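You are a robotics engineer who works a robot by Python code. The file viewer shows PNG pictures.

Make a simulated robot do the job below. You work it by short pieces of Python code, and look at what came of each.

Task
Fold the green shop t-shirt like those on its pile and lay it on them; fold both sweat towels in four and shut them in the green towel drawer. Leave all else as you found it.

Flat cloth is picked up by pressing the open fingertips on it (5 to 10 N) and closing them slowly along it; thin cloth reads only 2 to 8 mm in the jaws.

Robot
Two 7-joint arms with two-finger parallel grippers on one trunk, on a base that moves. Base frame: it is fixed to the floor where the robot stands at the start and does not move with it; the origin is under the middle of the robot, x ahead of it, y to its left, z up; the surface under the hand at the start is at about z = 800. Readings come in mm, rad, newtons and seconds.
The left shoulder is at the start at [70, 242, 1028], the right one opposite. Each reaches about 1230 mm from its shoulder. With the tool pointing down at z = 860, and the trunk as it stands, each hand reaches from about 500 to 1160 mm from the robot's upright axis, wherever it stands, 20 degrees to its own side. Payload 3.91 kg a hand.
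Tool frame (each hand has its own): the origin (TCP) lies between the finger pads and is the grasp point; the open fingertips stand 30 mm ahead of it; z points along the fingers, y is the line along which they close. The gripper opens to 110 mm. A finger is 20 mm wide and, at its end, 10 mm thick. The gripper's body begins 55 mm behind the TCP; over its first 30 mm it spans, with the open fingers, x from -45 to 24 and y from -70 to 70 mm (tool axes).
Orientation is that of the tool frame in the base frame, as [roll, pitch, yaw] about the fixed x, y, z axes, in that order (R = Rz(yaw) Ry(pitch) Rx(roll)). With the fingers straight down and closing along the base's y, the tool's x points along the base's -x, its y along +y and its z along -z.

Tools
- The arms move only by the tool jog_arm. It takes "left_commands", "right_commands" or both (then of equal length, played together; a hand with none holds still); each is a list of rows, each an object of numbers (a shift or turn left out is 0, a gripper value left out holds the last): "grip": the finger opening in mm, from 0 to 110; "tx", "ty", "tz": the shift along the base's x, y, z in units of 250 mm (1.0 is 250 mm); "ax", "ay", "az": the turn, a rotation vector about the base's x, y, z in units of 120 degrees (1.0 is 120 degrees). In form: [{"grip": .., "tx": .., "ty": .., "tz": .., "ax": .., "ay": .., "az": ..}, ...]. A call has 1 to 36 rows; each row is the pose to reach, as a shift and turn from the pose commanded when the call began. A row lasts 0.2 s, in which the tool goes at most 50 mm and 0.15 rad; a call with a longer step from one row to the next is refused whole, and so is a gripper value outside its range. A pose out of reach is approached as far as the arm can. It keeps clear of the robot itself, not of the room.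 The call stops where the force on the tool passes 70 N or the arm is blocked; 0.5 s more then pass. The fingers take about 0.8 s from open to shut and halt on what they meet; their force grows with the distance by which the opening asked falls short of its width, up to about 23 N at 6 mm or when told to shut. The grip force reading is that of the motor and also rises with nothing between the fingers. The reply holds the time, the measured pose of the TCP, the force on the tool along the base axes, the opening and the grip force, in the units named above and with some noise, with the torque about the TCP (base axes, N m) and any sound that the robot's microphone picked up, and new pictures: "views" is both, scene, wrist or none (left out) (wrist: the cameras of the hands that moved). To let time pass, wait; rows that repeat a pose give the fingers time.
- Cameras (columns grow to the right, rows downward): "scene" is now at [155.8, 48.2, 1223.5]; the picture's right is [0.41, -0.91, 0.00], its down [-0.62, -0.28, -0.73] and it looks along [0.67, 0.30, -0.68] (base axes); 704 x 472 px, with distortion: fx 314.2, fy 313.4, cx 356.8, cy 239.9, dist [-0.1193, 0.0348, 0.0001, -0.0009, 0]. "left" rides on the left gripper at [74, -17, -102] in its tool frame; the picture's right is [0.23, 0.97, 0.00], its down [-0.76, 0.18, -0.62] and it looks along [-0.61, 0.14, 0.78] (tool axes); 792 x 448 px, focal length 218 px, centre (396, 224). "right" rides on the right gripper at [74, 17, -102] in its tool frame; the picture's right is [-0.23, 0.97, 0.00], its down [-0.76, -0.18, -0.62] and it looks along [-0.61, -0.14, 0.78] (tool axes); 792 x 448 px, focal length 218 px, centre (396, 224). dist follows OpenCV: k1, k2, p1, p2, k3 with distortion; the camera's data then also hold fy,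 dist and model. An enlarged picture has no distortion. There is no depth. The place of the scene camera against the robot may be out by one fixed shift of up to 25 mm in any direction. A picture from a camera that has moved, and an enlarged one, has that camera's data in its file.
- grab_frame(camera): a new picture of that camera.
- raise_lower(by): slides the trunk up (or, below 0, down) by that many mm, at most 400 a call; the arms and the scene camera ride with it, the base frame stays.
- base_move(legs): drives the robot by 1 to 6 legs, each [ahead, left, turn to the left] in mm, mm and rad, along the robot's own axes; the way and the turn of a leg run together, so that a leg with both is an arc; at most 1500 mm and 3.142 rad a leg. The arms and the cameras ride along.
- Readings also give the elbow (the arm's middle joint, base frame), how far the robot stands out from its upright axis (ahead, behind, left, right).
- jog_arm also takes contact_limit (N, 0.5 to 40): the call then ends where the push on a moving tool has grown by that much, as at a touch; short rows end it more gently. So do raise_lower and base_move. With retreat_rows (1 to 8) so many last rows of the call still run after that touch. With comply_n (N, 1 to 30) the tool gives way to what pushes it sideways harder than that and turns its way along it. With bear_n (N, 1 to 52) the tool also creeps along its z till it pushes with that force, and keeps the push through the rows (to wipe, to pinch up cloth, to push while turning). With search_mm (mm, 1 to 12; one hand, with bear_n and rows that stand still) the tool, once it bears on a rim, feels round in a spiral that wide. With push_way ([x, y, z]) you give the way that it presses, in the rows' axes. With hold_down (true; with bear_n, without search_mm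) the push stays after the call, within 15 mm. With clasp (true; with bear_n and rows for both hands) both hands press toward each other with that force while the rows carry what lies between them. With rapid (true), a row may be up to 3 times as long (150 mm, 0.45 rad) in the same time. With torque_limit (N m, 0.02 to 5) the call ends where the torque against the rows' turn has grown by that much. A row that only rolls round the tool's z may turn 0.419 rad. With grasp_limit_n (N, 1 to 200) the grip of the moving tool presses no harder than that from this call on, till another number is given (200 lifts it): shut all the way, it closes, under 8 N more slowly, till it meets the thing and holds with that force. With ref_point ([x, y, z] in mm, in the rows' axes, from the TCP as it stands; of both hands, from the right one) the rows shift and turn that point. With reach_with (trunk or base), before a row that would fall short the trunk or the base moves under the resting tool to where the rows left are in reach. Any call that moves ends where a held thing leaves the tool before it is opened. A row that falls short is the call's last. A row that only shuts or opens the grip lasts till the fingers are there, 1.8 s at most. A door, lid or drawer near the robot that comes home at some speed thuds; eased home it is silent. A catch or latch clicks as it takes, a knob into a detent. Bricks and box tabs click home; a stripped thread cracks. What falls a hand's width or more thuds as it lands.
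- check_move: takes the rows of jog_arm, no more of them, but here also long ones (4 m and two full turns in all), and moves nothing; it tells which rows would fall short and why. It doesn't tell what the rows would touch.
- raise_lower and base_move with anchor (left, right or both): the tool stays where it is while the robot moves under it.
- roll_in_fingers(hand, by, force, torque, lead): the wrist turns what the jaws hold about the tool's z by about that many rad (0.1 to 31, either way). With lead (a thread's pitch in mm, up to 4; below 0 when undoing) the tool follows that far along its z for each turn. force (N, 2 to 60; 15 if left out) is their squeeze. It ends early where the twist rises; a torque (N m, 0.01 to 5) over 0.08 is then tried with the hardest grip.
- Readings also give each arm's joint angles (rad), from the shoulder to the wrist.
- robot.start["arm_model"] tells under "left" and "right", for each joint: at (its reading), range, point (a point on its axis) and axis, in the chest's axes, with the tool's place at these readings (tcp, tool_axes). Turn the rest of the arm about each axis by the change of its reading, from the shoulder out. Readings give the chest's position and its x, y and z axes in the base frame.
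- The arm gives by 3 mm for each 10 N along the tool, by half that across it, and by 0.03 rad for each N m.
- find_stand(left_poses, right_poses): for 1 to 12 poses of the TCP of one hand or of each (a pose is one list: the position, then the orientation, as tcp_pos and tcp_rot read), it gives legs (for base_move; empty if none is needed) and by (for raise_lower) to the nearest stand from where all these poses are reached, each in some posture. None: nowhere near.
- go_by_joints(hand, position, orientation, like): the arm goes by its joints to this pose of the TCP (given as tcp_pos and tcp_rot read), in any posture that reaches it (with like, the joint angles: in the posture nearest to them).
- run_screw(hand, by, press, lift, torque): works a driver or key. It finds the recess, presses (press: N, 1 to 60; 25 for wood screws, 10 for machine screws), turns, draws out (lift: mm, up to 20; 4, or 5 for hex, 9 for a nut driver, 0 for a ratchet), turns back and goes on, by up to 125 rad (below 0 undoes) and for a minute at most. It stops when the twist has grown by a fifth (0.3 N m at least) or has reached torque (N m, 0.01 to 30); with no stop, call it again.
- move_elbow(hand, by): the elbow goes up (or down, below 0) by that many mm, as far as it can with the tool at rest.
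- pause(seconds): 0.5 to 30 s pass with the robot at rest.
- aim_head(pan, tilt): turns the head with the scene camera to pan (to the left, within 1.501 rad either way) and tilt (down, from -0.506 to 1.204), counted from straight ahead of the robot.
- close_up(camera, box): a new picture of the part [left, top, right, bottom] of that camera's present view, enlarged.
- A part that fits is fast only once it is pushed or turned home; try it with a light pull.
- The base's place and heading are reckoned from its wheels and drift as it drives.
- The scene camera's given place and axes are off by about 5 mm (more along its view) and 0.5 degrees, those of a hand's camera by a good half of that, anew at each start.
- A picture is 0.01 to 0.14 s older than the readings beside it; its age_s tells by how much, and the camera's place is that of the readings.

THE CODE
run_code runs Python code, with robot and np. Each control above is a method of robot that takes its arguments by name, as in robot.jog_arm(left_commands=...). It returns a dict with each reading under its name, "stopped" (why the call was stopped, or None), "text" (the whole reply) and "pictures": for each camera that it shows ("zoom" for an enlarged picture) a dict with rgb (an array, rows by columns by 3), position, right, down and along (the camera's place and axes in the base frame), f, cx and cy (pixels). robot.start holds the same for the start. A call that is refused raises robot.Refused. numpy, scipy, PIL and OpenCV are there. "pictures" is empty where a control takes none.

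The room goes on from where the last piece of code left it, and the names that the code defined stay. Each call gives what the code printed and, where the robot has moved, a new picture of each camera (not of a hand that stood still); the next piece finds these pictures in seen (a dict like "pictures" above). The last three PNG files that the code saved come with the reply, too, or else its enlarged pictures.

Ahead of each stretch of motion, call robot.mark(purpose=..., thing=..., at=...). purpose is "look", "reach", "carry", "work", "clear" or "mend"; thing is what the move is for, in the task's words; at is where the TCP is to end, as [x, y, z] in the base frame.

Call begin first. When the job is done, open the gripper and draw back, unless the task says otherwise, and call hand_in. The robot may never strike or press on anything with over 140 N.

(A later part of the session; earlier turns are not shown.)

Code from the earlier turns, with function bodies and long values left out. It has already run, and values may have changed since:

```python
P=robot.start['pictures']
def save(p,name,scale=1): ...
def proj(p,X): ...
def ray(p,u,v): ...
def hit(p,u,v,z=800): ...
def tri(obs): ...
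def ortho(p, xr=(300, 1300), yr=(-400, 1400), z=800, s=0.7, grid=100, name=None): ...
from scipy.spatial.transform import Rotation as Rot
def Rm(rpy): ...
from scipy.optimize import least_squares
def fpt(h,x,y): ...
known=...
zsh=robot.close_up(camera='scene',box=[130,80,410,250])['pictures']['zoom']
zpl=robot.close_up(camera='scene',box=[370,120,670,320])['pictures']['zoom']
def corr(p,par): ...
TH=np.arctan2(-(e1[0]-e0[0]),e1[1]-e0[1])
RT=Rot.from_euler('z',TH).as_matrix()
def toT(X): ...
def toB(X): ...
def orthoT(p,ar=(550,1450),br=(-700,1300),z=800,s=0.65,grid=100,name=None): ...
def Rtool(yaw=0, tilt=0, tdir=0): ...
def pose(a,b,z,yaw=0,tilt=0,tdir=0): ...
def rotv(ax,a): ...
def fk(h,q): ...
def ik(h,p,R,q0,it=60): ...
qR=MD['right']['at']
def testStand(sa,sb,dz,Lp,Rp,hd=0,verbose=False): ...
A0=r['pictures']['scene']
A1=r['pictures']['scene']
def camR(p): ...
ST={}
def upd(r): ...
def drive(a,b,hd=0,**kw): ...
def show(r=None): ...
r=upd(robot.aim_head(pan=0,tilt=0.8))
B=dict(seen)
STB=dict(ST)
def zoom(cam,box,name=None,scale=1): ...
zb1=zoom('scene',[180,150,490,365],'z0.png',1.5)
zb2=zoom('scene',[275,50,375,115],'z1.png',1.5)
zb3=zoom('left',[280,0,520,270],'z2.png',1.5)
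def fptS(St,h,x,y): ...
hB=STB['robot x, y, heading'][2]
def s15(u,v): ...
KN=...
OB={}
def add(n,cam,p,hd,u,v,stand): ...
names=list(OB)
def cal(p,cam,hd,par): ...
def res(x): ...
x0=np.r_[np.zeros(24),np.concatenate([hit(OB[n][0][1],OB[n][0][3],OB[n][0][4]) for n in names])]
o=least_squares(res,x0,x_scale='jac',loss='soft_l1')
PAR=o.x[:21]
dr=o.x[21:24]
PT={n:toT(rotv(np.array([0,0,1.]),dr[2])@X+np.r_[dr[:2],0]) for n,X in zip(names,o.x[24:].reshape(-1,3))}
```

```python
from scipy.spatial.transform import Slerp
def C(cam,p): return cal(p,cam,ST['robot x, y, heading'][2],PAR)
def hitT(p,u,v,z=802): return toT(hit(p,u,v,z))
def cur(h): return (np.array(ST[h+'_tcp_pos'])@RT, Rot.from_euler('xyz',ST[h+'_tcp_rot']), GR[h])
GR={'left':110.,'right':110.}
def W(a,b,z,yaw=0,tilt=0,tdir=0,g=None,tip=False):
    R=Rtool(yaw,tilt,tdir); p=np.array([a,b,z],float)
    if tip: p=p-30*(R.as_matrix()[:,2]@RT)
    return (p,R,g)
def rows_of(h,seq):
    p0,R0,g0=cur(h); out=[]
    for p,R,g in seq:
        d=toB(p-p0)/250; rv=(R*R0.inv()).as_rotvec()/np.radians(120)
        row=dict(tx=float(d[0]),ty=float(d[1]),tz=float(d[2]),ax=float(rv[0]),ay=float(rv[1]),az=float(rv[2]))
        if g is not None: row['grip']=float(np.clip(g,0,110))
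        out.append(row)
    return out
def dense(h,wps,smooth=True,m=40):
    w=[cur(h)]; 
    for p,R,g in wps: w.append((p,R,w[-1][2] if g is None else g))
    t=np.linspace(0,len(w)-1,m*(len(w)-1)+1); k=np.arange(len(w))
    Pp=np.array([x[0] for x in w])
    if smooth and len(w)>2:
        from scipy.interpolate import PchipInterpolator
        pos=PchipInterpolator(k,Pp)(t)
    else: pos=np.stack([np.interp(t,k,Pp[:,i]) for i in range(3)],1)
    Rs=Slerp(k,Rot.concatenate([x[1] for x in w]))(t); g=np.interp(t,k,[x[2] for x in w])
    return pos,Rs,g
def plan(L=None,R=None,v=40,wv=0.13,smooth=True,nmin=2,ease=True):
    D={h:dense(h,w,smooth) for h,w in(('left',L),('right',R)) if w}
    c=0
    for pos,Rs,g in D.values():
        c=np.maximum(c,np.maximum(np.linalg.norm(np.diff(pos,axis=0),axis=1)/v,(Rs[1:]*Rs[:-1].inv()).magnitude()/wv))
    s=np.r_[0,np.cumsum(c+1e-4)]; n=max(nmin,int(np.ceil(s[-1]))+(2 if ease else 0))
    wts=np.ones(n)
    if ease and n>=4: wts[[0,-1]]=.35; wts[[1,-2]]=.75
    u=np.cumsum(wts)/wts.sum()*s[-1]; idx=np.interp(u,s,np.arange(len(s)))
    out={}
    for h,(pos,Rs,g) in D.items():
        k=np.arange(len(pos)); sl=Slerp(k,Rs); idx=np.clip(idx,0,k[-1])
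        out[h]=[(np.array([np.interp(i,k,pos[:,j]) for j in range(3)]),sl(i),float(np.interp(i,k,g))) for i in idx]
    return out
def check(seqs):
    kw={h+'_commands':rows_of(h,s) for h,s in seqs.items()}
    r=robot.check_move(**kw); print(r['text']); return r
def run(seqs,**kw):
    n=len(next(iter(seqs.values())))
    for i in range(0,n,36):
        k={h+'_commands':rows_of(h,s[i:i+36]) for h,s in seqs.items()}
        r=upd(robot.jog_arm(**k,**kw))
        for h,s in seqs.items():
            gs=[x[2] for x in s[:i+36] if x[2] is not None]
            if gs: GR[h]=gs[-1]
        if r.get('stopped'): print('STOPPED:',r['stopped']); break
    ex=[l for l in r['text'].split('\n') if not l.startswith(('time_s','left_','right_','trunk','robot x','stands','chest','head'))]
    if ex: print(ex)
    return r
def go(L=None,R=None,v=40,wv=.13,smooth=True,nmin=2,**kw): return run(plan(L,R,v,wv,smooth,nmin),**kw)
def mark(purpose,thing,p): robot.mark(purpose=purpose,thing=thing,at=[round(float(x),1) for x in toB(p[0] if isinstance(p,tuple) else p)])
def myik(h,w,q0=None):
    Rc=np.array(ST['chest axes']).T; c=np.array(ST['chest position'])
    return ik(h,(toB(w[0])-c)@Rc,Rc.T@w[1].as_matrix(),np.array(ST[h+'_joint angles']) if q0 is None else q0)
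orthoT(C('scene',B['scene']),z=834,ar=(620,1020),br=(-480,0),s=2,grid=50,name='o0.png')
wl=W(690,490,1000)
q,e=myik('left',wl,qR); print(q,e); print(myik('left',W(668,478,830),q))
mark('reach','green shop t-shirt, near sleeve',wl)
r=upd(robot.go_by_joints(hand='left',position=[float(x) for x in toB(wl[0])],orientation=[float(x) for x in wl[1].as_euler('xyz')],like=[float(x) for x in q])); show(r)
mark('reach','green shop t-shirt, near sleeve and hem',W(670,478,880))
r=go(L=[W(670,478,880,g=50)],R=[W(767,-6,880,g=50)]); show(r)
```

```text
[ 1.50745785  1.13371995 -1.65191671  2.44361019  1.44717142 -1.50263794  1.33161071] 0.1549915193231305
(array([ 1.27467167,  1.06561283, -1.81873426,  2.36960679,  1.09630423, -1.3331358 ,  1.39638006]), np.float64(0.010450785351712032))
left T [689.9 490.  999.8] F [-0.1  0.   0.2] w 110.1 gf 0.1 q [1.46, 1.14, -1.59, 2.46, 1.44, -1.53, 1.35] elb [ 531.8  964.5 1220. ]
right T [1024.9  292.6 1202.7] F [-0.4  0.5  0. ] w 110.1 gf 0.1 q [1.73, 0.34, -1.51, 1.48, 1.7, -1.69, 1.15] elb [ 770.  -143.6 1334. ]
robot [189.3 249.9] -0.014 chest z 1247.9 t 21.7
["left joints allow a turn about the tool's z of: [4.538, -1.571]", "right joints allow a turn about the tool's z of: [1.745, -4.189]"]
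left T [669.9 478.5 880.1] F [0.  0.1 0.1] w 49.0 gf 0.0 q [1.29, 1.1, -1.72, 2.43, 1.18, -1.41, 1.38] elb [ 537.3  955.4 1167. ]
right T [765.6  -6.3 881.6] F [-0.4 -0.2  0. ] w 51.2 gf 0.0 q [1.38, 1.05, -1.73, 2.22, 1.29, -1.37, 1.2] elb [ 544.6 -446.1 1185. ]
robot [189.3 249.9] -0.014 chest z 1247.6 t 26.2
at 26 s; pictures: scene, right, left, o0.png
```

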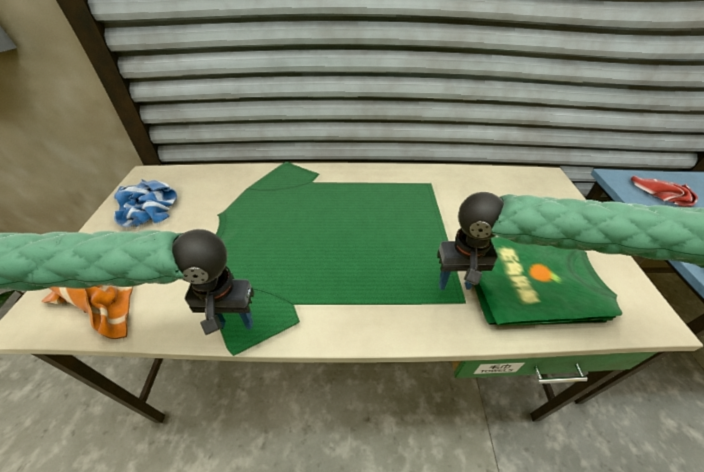

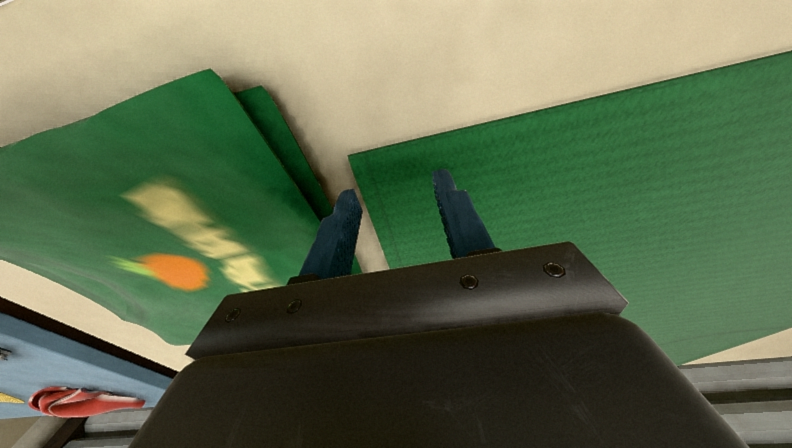

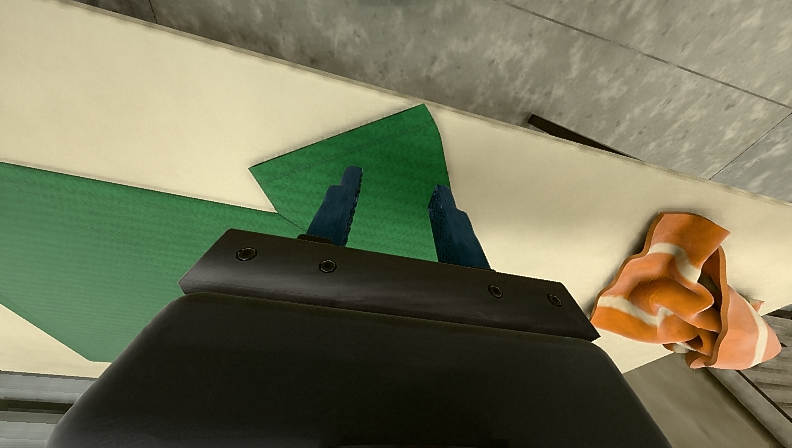

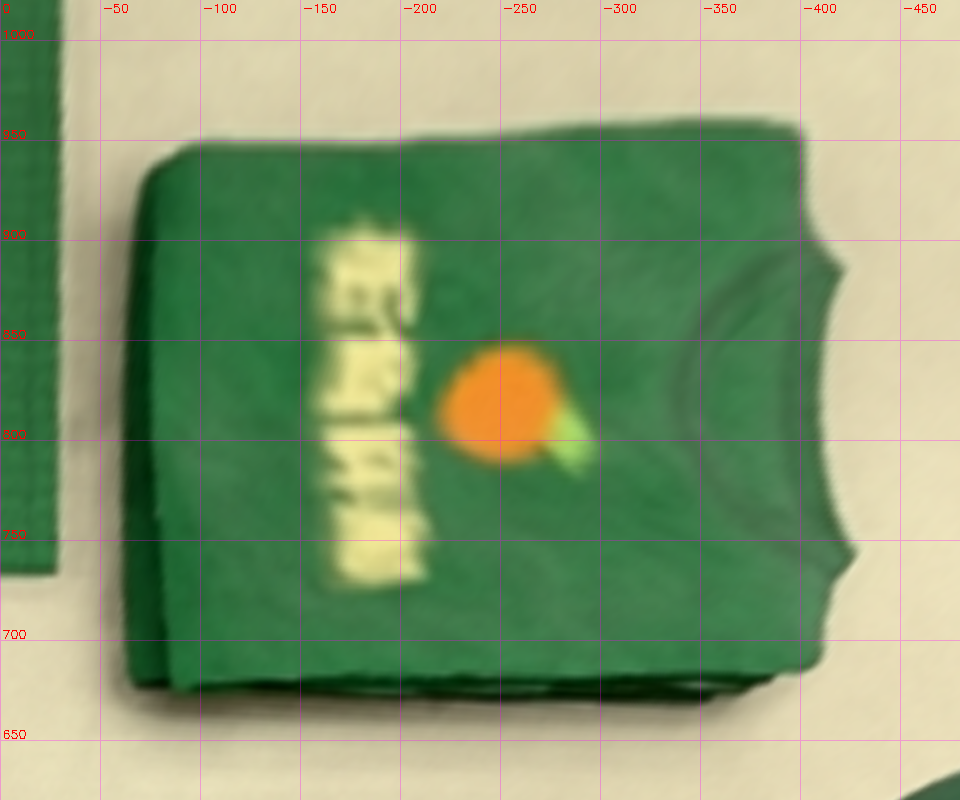

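```python
pr=C('right',seen['right']); pl=C('left',seen['left'])
print(hitT(pr,349,155),hitT(pr,790,52),hitT(pl,425,104),hitT(pl,249,168),hitT(pl,440,132),hitT(pl,280,212))
orthoT(pl,ar=(600,850),br=(300,620),z=802,s=2.5,grid=50,name='o0.png')
def foldarc(a0,b0,af,sgn,tilt0,tilt1,tdir,z0=803,z1=812,hk=.8,n=8,b1=None,loss=6):
    r=abs(af-a0); out=[]
    for ph in np.linspace(0,np.pi,n+1)[1:]:
        f=ph/np.pi
        a=af-sgn*r*np.cos(ph)-sgn*loss*f; z=z0+(z1-z0)*f+hk*r*np.sin(ph)
        out.append(W(a,b0 if b1 is None else b0+(b1-b0)*f,z,0,tilt0+(tilt1-tilt0)*f,tdir,tip=True))
    return out
aL=foldarc(670,478,866,1,0,45,180); aR=foldarc(767,14,860,1,0,45,180)
for h,a in(('left',aL),('right',aR)):
    q=None
    for w in a:
        q,e=myik(h,w,q); print(h,w[0].round(),q.round(2),round(e))
r=check({'left':[W(670,478,833)]+aL,'right':[W(767,14,833)]+aR})
```

```text
[749.8 -43.1 802. ] [753.7 261.5 802. ] [622.3 488.7 802. ] [706.2 352.  802. ] [638.5 506.4 802. ] [750.  374.3 802. ]
left [687. 478. 894.] [ 1.32  1.08 -1.7   2.35  1.34 -1.43  1.31] 0
left [732. 478. 946.] [ 1.4   1.04 -1.64  2.25  1.56 -1.52  1.22] 0
left [797. 478. 980.] [ 1.46  0.97 -1.61  2.07  1.72 -1.61  1.12] 0
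left [874. 478. 992.] [ 1.48  0.87 -1.61  1.85  1.82 -1.7   1.  ] 0
left [951. 478. 980.] [ 1.47  0.76 -1.62  1.59  1.87 -1.78  0.87] 0
left [1017.  478.  946.] [ 1.44  0.63 -1.64  1.31  1.89 -1.85  0.73] 0
left [1061.  478.  894.] [ 1.39  0.5  -1.67  1.04  1.9  -1.92  0.59] 0
left [1077.  478.  833.] [ 1.33  0.38 -1.7   0.8   1.91 -1.97  0.46] 0
right [776.  14. 862.] [ 1.36  0.96 -1.74  2.12  1.38 -1.39  1.17] 0
right [799.  14. 887.] [ 1.4   0.93 -1.72  2.05  1.52 -1.46  1.11] 0
right [831.  14. 904.] [ 1.42  0.88 -1.7   1.94  1.65 -1.53  1.04] 0
right [868.  14. 910.] [ 1.43  0.82 -1.69  1.81  1.75 -1.6   0.96] 0
right [906.  14. 904.] [ 1.42  0.76 -1.7   1.66  1.82 -1.67  0.88] 0
right [938.  14. 887.] [ 1.4   0.68 -1.7   1.5   1.88 -1.74  0.81] 0
right [960.  14. 863.] [ 1.38  0.62 -1.72  1.36  1.92 -1.8   0.74] 0
right [968.  14. 833.] [ 1.34  0.56 -1.73  1.24  1.96 -1.86  0.68] 0
every row is in reach
at 26 s; pictures: scene, o0.png
```

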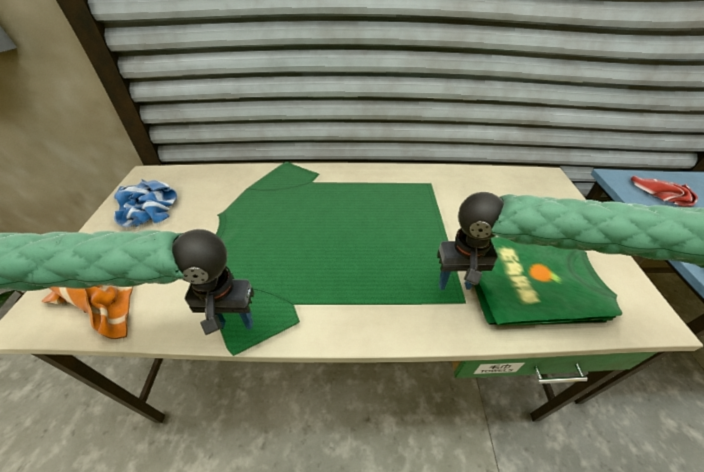

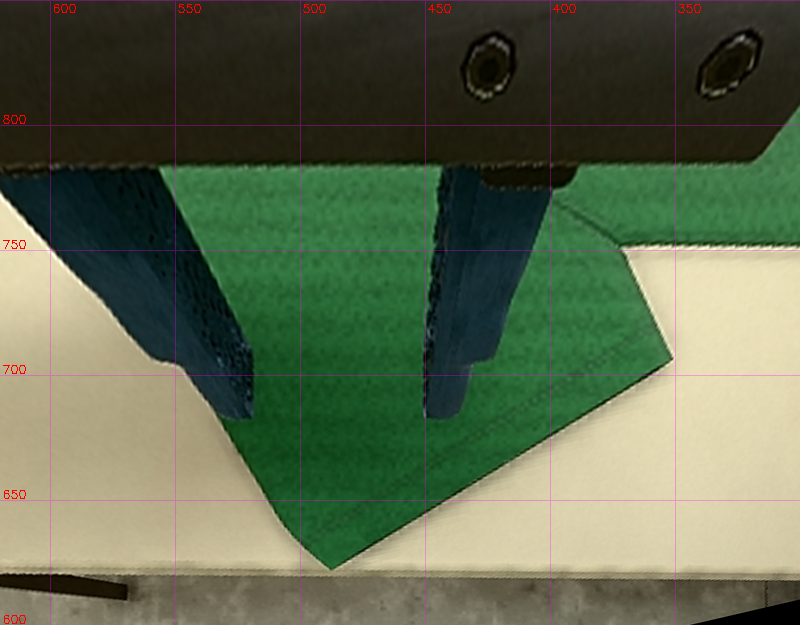

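```python
mark('reach','green shop t-shirt, near sleeve and hem',W(668,477,832))
r=go(L=[W(668,477,837)],R=[W(765,-7,837)],v=25); show(r)
def pinch(sh,n=8,pre=3,F=7,**kw):
    seqs={}
    for h,d in sh.items():
        p,R,g=cur(h); d=np.r_[d,0.]
        seqs[h]=[(p,R,g)]*pre+[(p+d*(i+1)/n,R,g*(1-(i+1)/n)) for i in range(n)]+[(p+d,R,0.)]*2
    return run(seqs,bear_n=F,**kw)
mark('work','green shop t-shirt: pinch sleeve and hem',W(668,477,831))
r=pinch({'left':(0,0),'right':(0,20)},pre=4); show(r)
```

```text
["left joints allow a turn about the tool's z of: [4.538, -1.745]", "right joints allow a turn about the tool's z of: [1.92, -4.189]"]
left T [668.4 476.3 836.8] F [-0.1  0.   0.2] w 49.0 gf 0.1 q [1.23, 1.08, -1.75, 2.39, 1.09, -1.38, 1.4] elb [ 541.4  948.8 1145. ]
right T [764.9  -7.5 836.6] F [0.3 0.1 0.2] w 51.2 gf 0.1 q [1.34, 1.03, -1.77, 2.18, 1.22, -1.31, 1.2] elb [ 548.3 -441.  1169. ]
robot [189.3 249.9] -0.014 chest z 1247.4 t 27.3
["left joints allow a turn about the tool's z of: [4.538, -1.745]", "right joints allow a turn about the tool's z of: [1.745, -4.363]"]
left T [668.  476.1 832.4] F [ 0.2 -0.5  6.6] w 5.8 gf 3.1 q [1.22, 1.07, -1.75, 2.39, 1.08, -1.37, 1.4] elb [ 542.1  947.5 1142. ]
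right T [765.4  12.9 832.2] F [-0.1 -1.6  7.3] w 4.8 gf 4.8 q [1.32, 0.99, -1.77, 2.18, 1.2, -1.33, 1.23] elb [ 564.9 -428.5 1160. ]
robot [189.3 249.9] -0.014 chest z 1247.5 t 30.5
at 31 s; pictures: scene, right, left
```

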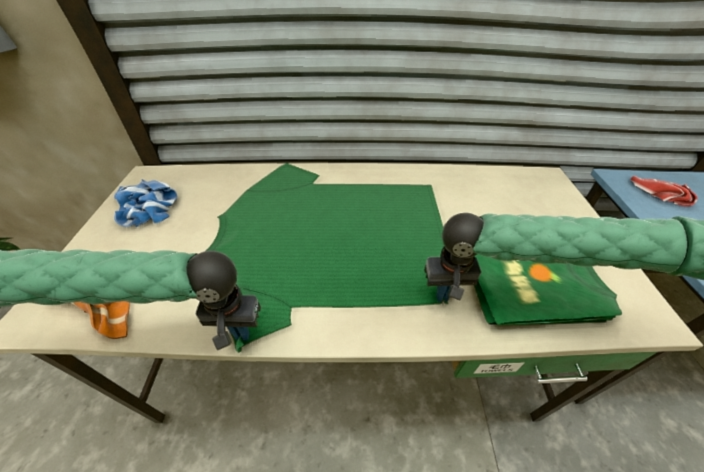

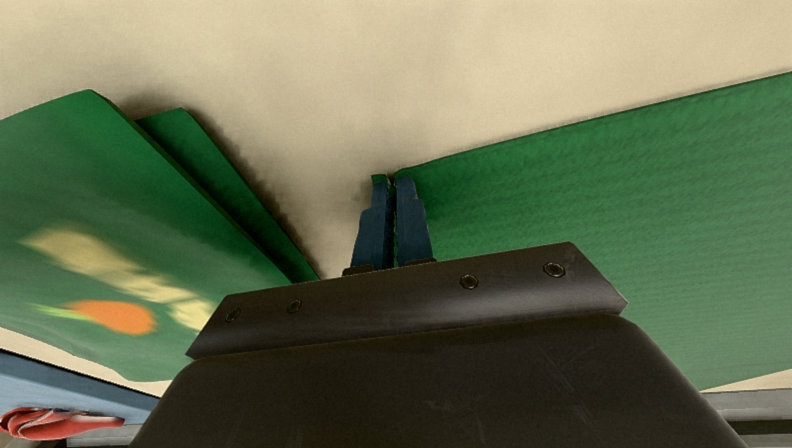

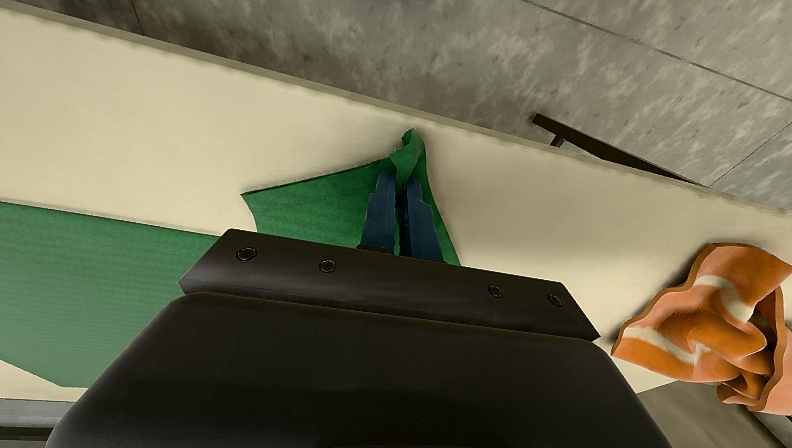

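```python
z=zoom('left',[340,110,480,230],'z0.png');z=zoom('right',[330,130,470,240],'z1.png')
def top(name='o0.png',ar=(580,1420),br=(-150,750),z=802,s=1.1,box=None,grid=50):
    if box is None:
        p=C('scene',robot.grab_frame(camera='scene')['pictures']['scene'])
        cs=np.array([proj(p,toB([a,b,z])) for a in np.linspace(*ar,5) for b in np.linspace(*br,5)])
        box=[int(max(0,cs[:,0].min())),int(max(0,cs[:,1].min())),int(min(704,cs[:,0].max())),int(min(472,cs[:,1].max()))]
    zz=C('scene',zoom('scene',box)); orthoT(zz,ar,br,z,s,grid,name); return zz
top()
```

```text
at 31 s; pictures: z0.png, z1.png, o0.png
```

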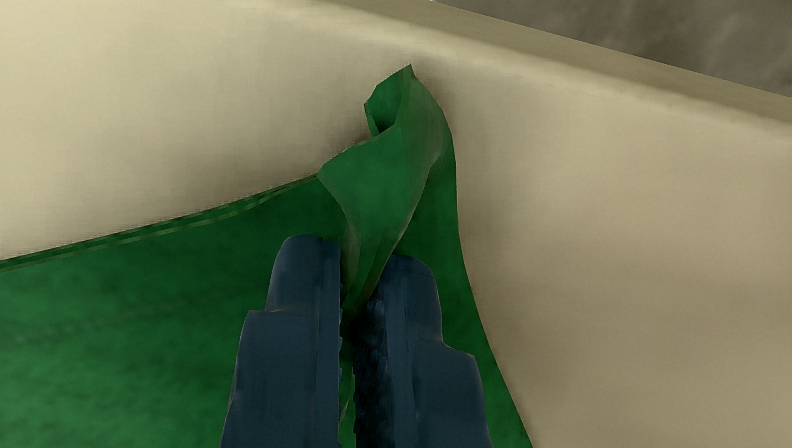

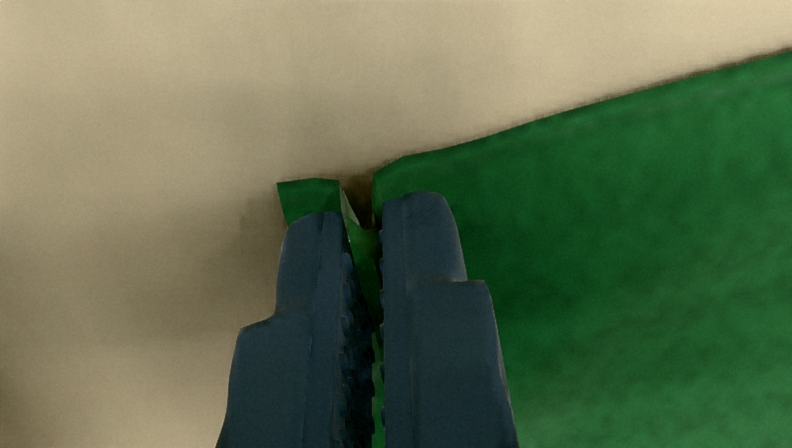

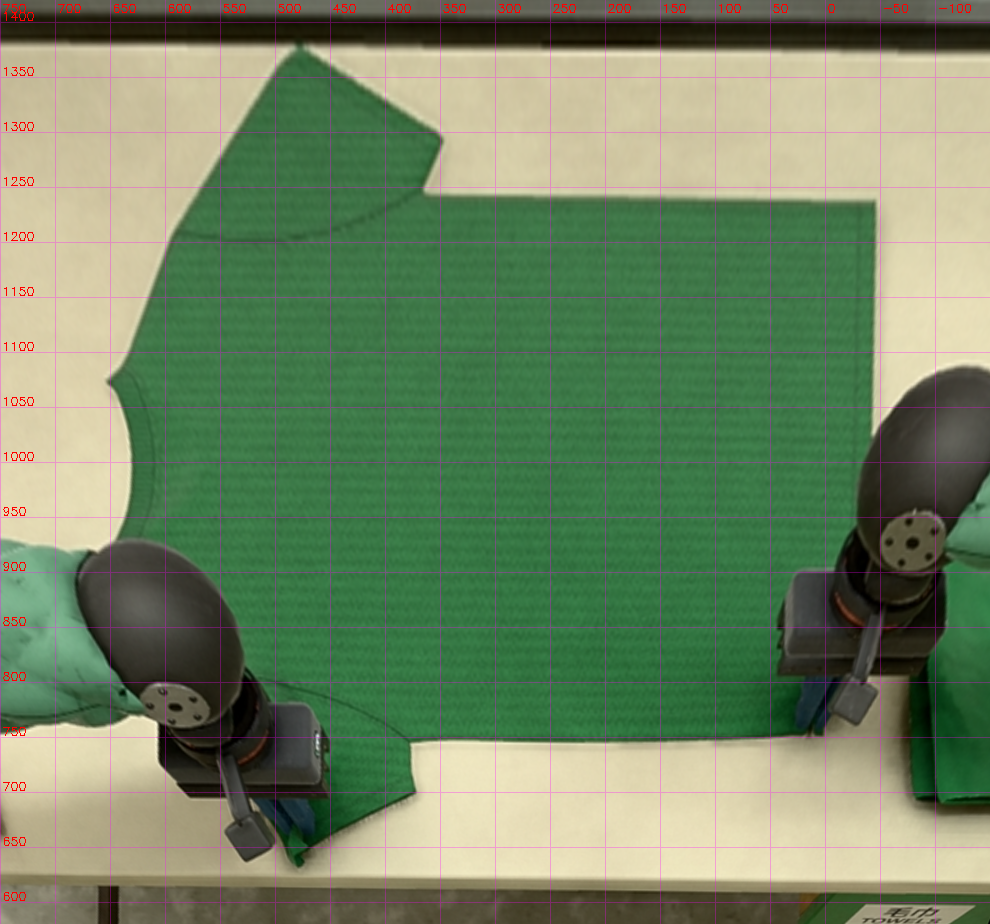

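```python
aL=foldarc(668,476,861,1,0,45,180,b1=472,z1=818); aR=foldarc(765,13,856,1,0,45,180,b1=8,z1=816)
mark('work','green shop t-shirt: fold near side',aL[-1])
r=go(L=aL,R=aR,v=26); show(r)
zz=top(); save(zz,'z0.png',1.5)
```

```text
["left joints allow a turn about the tool's z of: [3.491, -2.618]", "right joints allow a turn about the tool's z of: [2.618, -3.665]"]
left T [1069.6  471.8  837.2] F [-1.2  0.6  2.7] w 5.8 gf 3.3 q [1.36, 0.43, -1.72, 0.91, 1.95, -1.94, 0.53] elb [ 762.6  676.  1135. ]
right T [961.6   7.7 835.1] F [ 0.1 -0.3  2.5] w 4.5 gf 4.3 q [1.34, 0.61, -1.71, 1.31, 1.96, -1.86, 0.72] elb [ 704.4 -275.9 1137. ]
robot [189.3 249.9] -0.014 chest z 1247.3 t 35.8
at 36 s; pictures: scene, right, left, o0.png, z0.png
```

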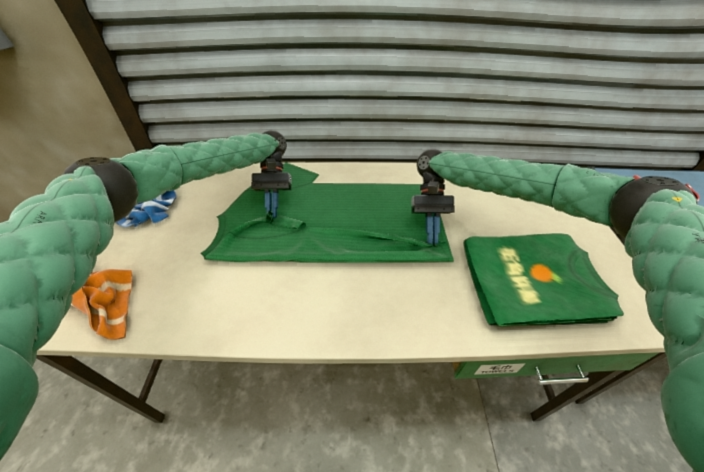

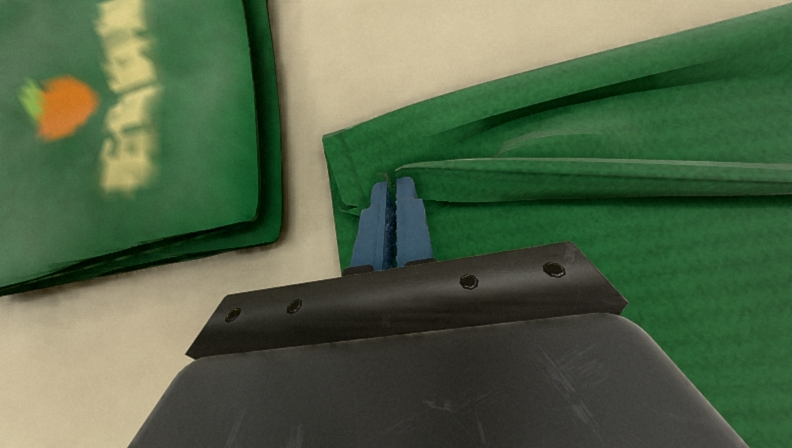

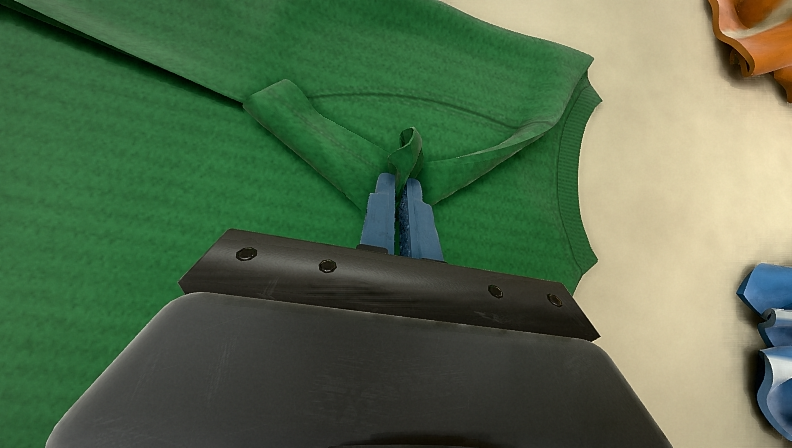

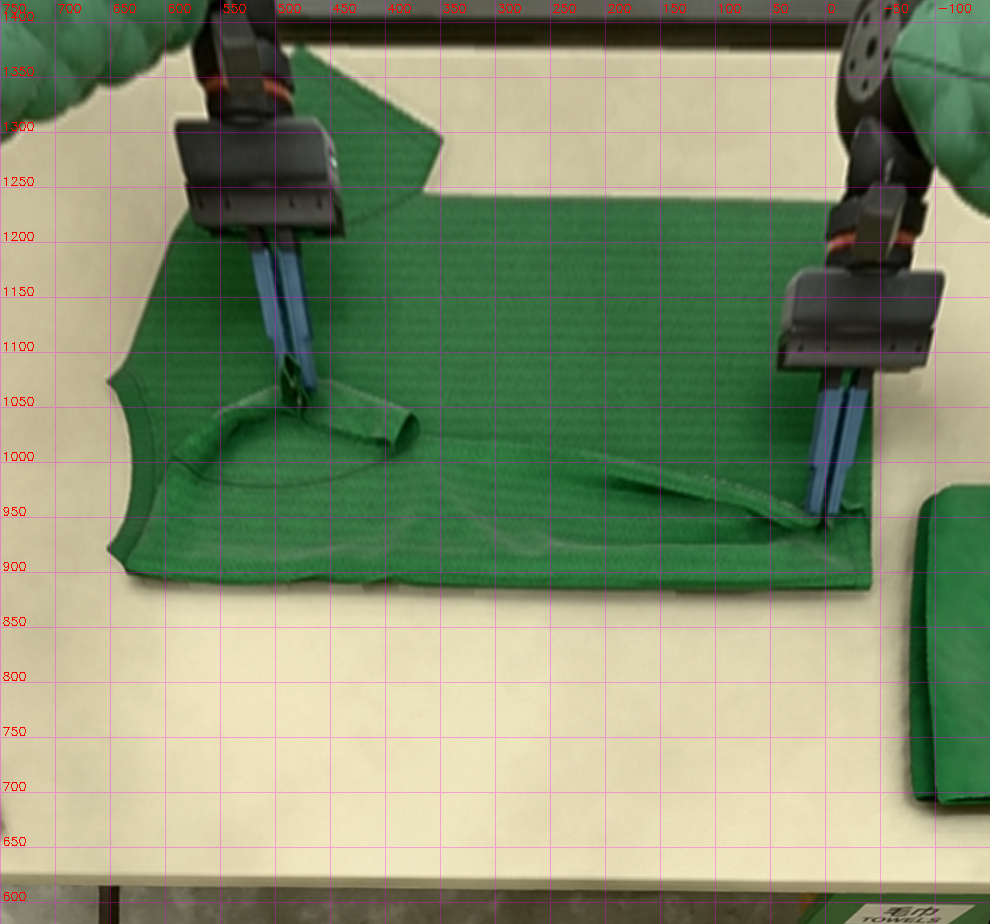

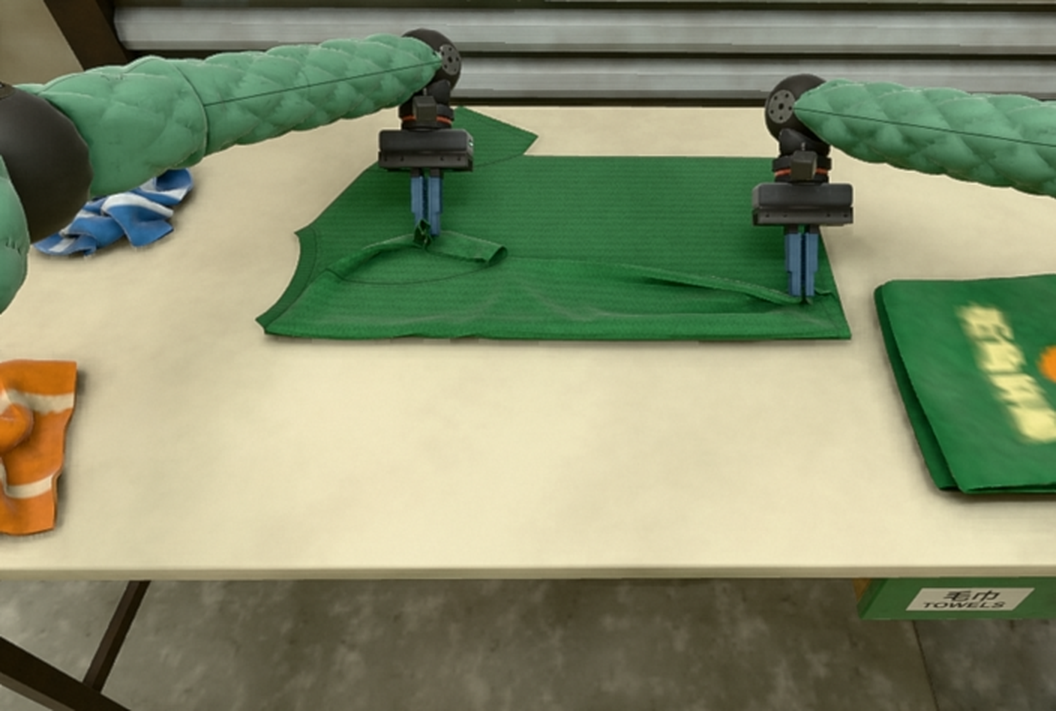

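```python
z=zoom('scene',[225,190,325,255],'z0.png',1.3);z=zoom('scene',[370,205,470,270],'z1.png',1.3);z=zoom('right',[300,100,520,240],'z2.png',1.3)
```

```text
at 36 s; pictures: z0.png, z1.png, z2.png
```

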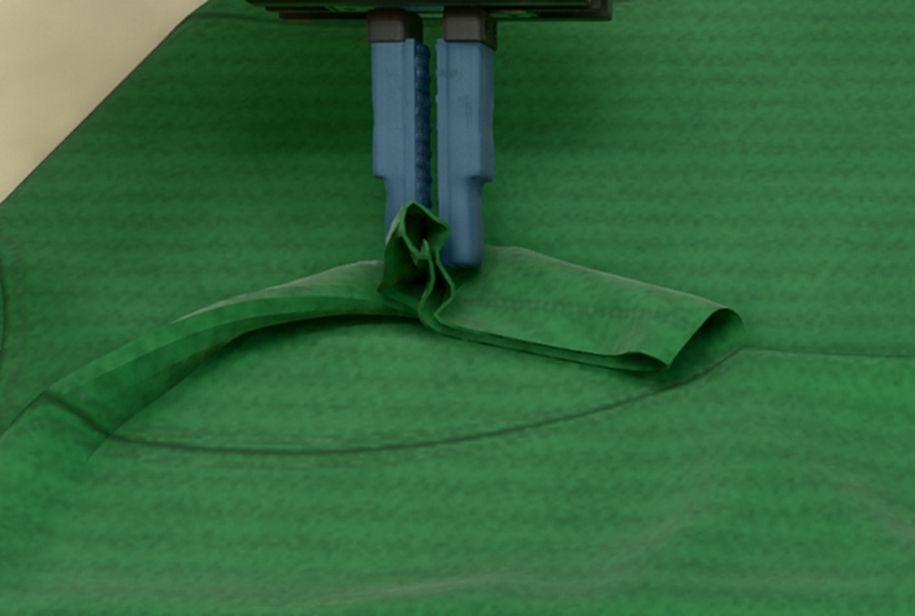

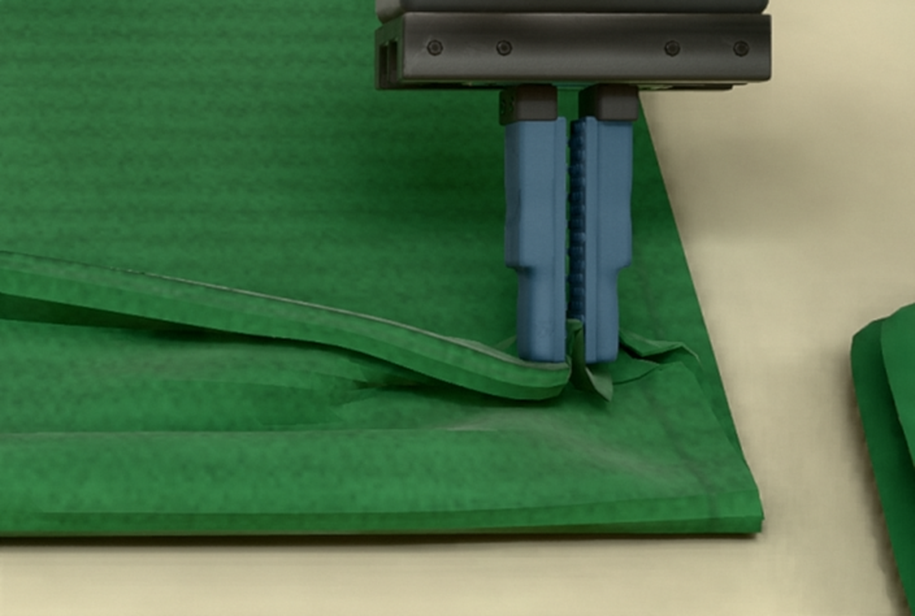

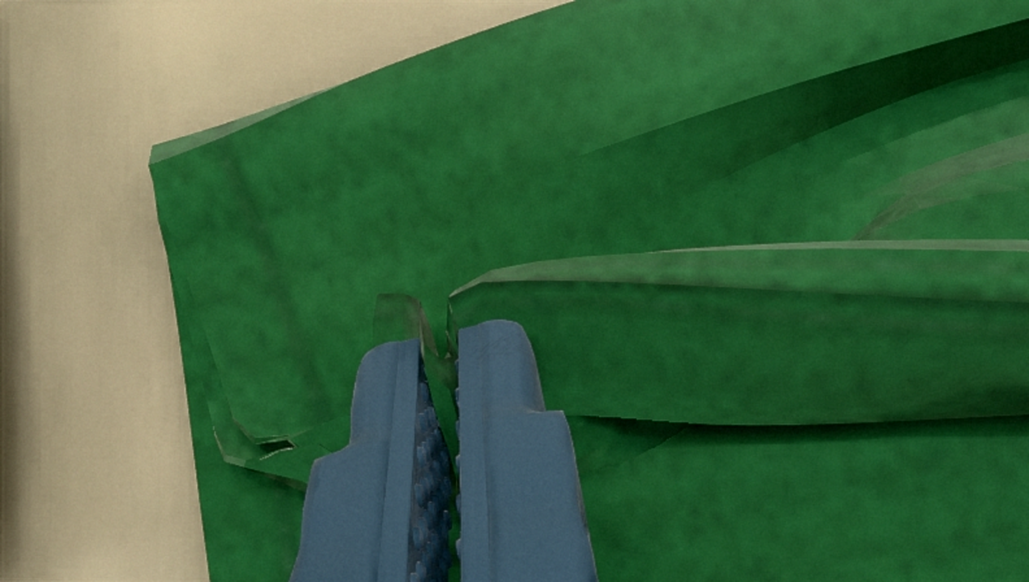

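```python
def TW(a,b,z,t,td=180,yaw=0,g=None): return W(a,b,z,yaw,t,td,g,tip=True)
backL=[TW(975,473,900,38),TW(870,474,960,30),TW(770,475,930,22),TW(718,476,880,18)]
backR=[TW(905,9,845,38),TW(860,10,865,30),TW(815,11,855,22),TW(790,12,838,18)]
fwL=[TW(790,475,930,30),TW(861,474,945,42),TW(940,472,888,54),TW(1000,470,826,62)]
fwR=[TW(828,10,853,30),TW(855,7,856,42),TW(880,3,845,54),TW(897,0,826,62)]
r=check({'left':backL+fwL,'right':backR+fwR})
for h,a in(('left',fwL),('right',fwR)):
    q=None
    for w in a:
        q,e=myik(h,w,q); print(h,w[0].round(),q.round(2),round(e))
```

```text
every row is in reach
left [805. 475. 956.] [ 1.46  0.92 -1.68  1.96  1.89 -1.66  1.06] 0
left [881. 474. 967.] [ 1.47  0.79 -1.69  1.68  2.06 -1.84  0.94] 0
left [964. 472. 906.] [ 1.44  0.59 -1.81  1.28  2.17 -1.97  0.74] 0
left [1026.  470.  840.] [ 1.54  0.28 -2.39  0.85  2.56 -1.97  0.35] 0
right [843.  10. 879.] [ 1.39  0.83 -1.71  1.8   1.81 -1.64  0.95] 0
right [875.   7. 878.] [ 1.38  0.74 -1.72  1.61  1.97 -1.78  0.87] 0
right [904.   3. 863.] [ 1.35  0.65 -1.74  1.41  2.09 -1.94  0.79] 0
right [923.  -0. 840.] [ 1.41  0.56 -1.94  1.25  2.25 -1.97  0.67] 0
at 36 s; pictures: scene
```

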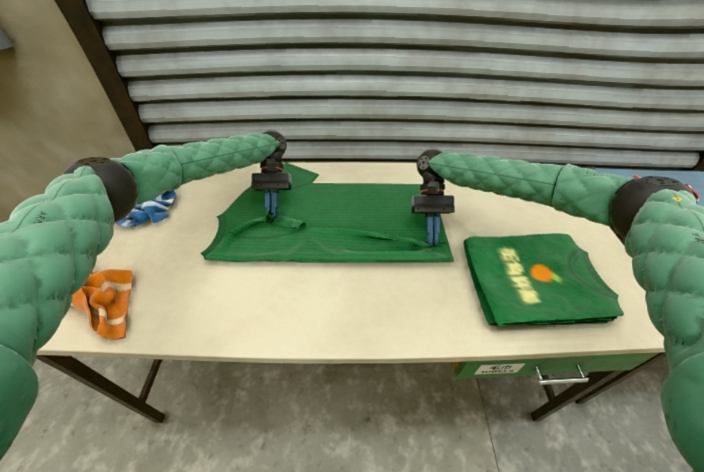

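```python
mark('mend','green shop t-shirt: near fold too deep',backL[-1])
r=go(L=backL,R=backR,v=28); show(r)
zz=top('o1.png')
fwL[-1]=TW(998,470,828,56); fwR[-1]=TW(897,0,826,62)
```

```text
["left joints allow a turn about the tool's z of: [4.189, -1.745]", "right joints allow a turn about the tool's z of: [1.92, -4.014]"]
left T [727.2 477.6 907.5] F [-0.1  0.3 -0.2] w 5.8 gf 2.7 q [1.45, 1.01, -1.77, 2.21, 1.63, -1.47, 1.2] elb [ 586.3  928.1 1203. ]
right T [799.9  12.6 865.8] F [-0.1  0.3  0.2] w 4.5 gf 4.7 q [1.38, 0.92, -1.72, 2.0, 1.6, -1.49, 1.06] elb [ 600.1 -404.1 1172. ]
robot [189.3 249.9] -0.014 chest z 1246.4 t 39.8
at 40 s; pictures: scene, right, left, o1.png
```

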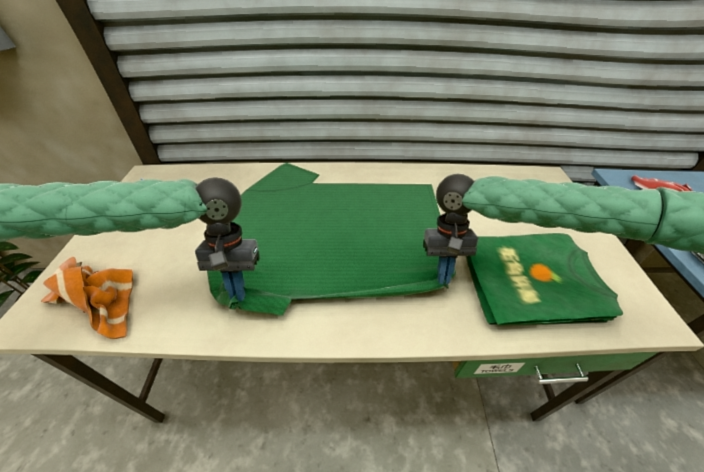

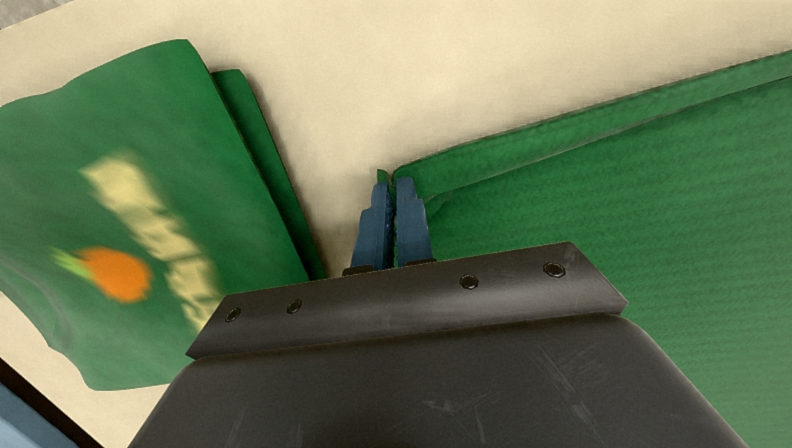

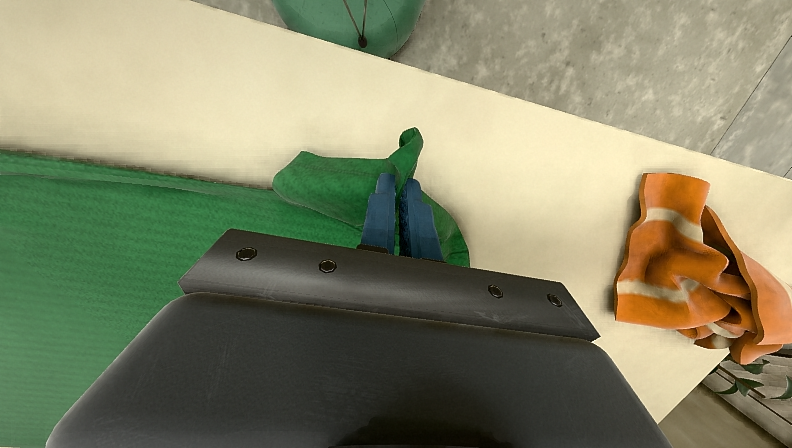

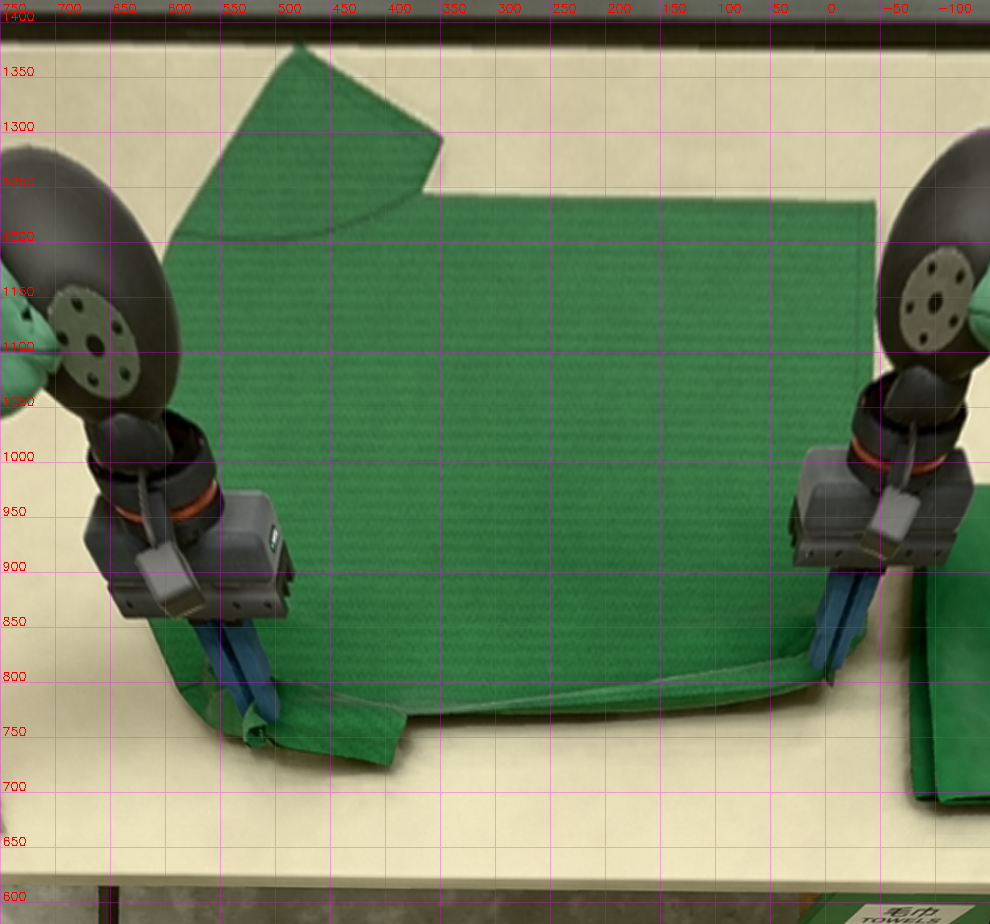

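```python
mark('work','green shop t-shirt: fold near side',fwL[-1])
r=go(L=fwL,R=fwR,v=26); show(r)
zz=top('o1.png')
z=zoom('scene',[200,180,480,300],'z0.png',1.5)
```

```text
["left joints allow a turn about the tool's z of: [3.491, -2.618]", "right joints allow a turn about the tool's z of: [2.618, -3.665]"]
left T [1023.   468.3  845. ] F [-0.8  0.2 -0.1] w 5.8 gf 2.7 q [1.46, 0.43, -1.99, 1.01, 2.23, -1.96, 0.55] elb [ 767.9  682.7 1175. ]
right T [923.4  -0.8 840.1] F [-0.1  0.3  0.2] w 4.5 gf 4.5 q [1.44, 0.57, -1.96, 1.28, 2.26, -1.94, 0.68] elb [ 719.1 -262.7 1170. ]
robot [189.3 249.9] -0.014 chest z 1246.1 t 43.9
at 44 s; pictures: scene, right, left, o1.png, z0.png
```

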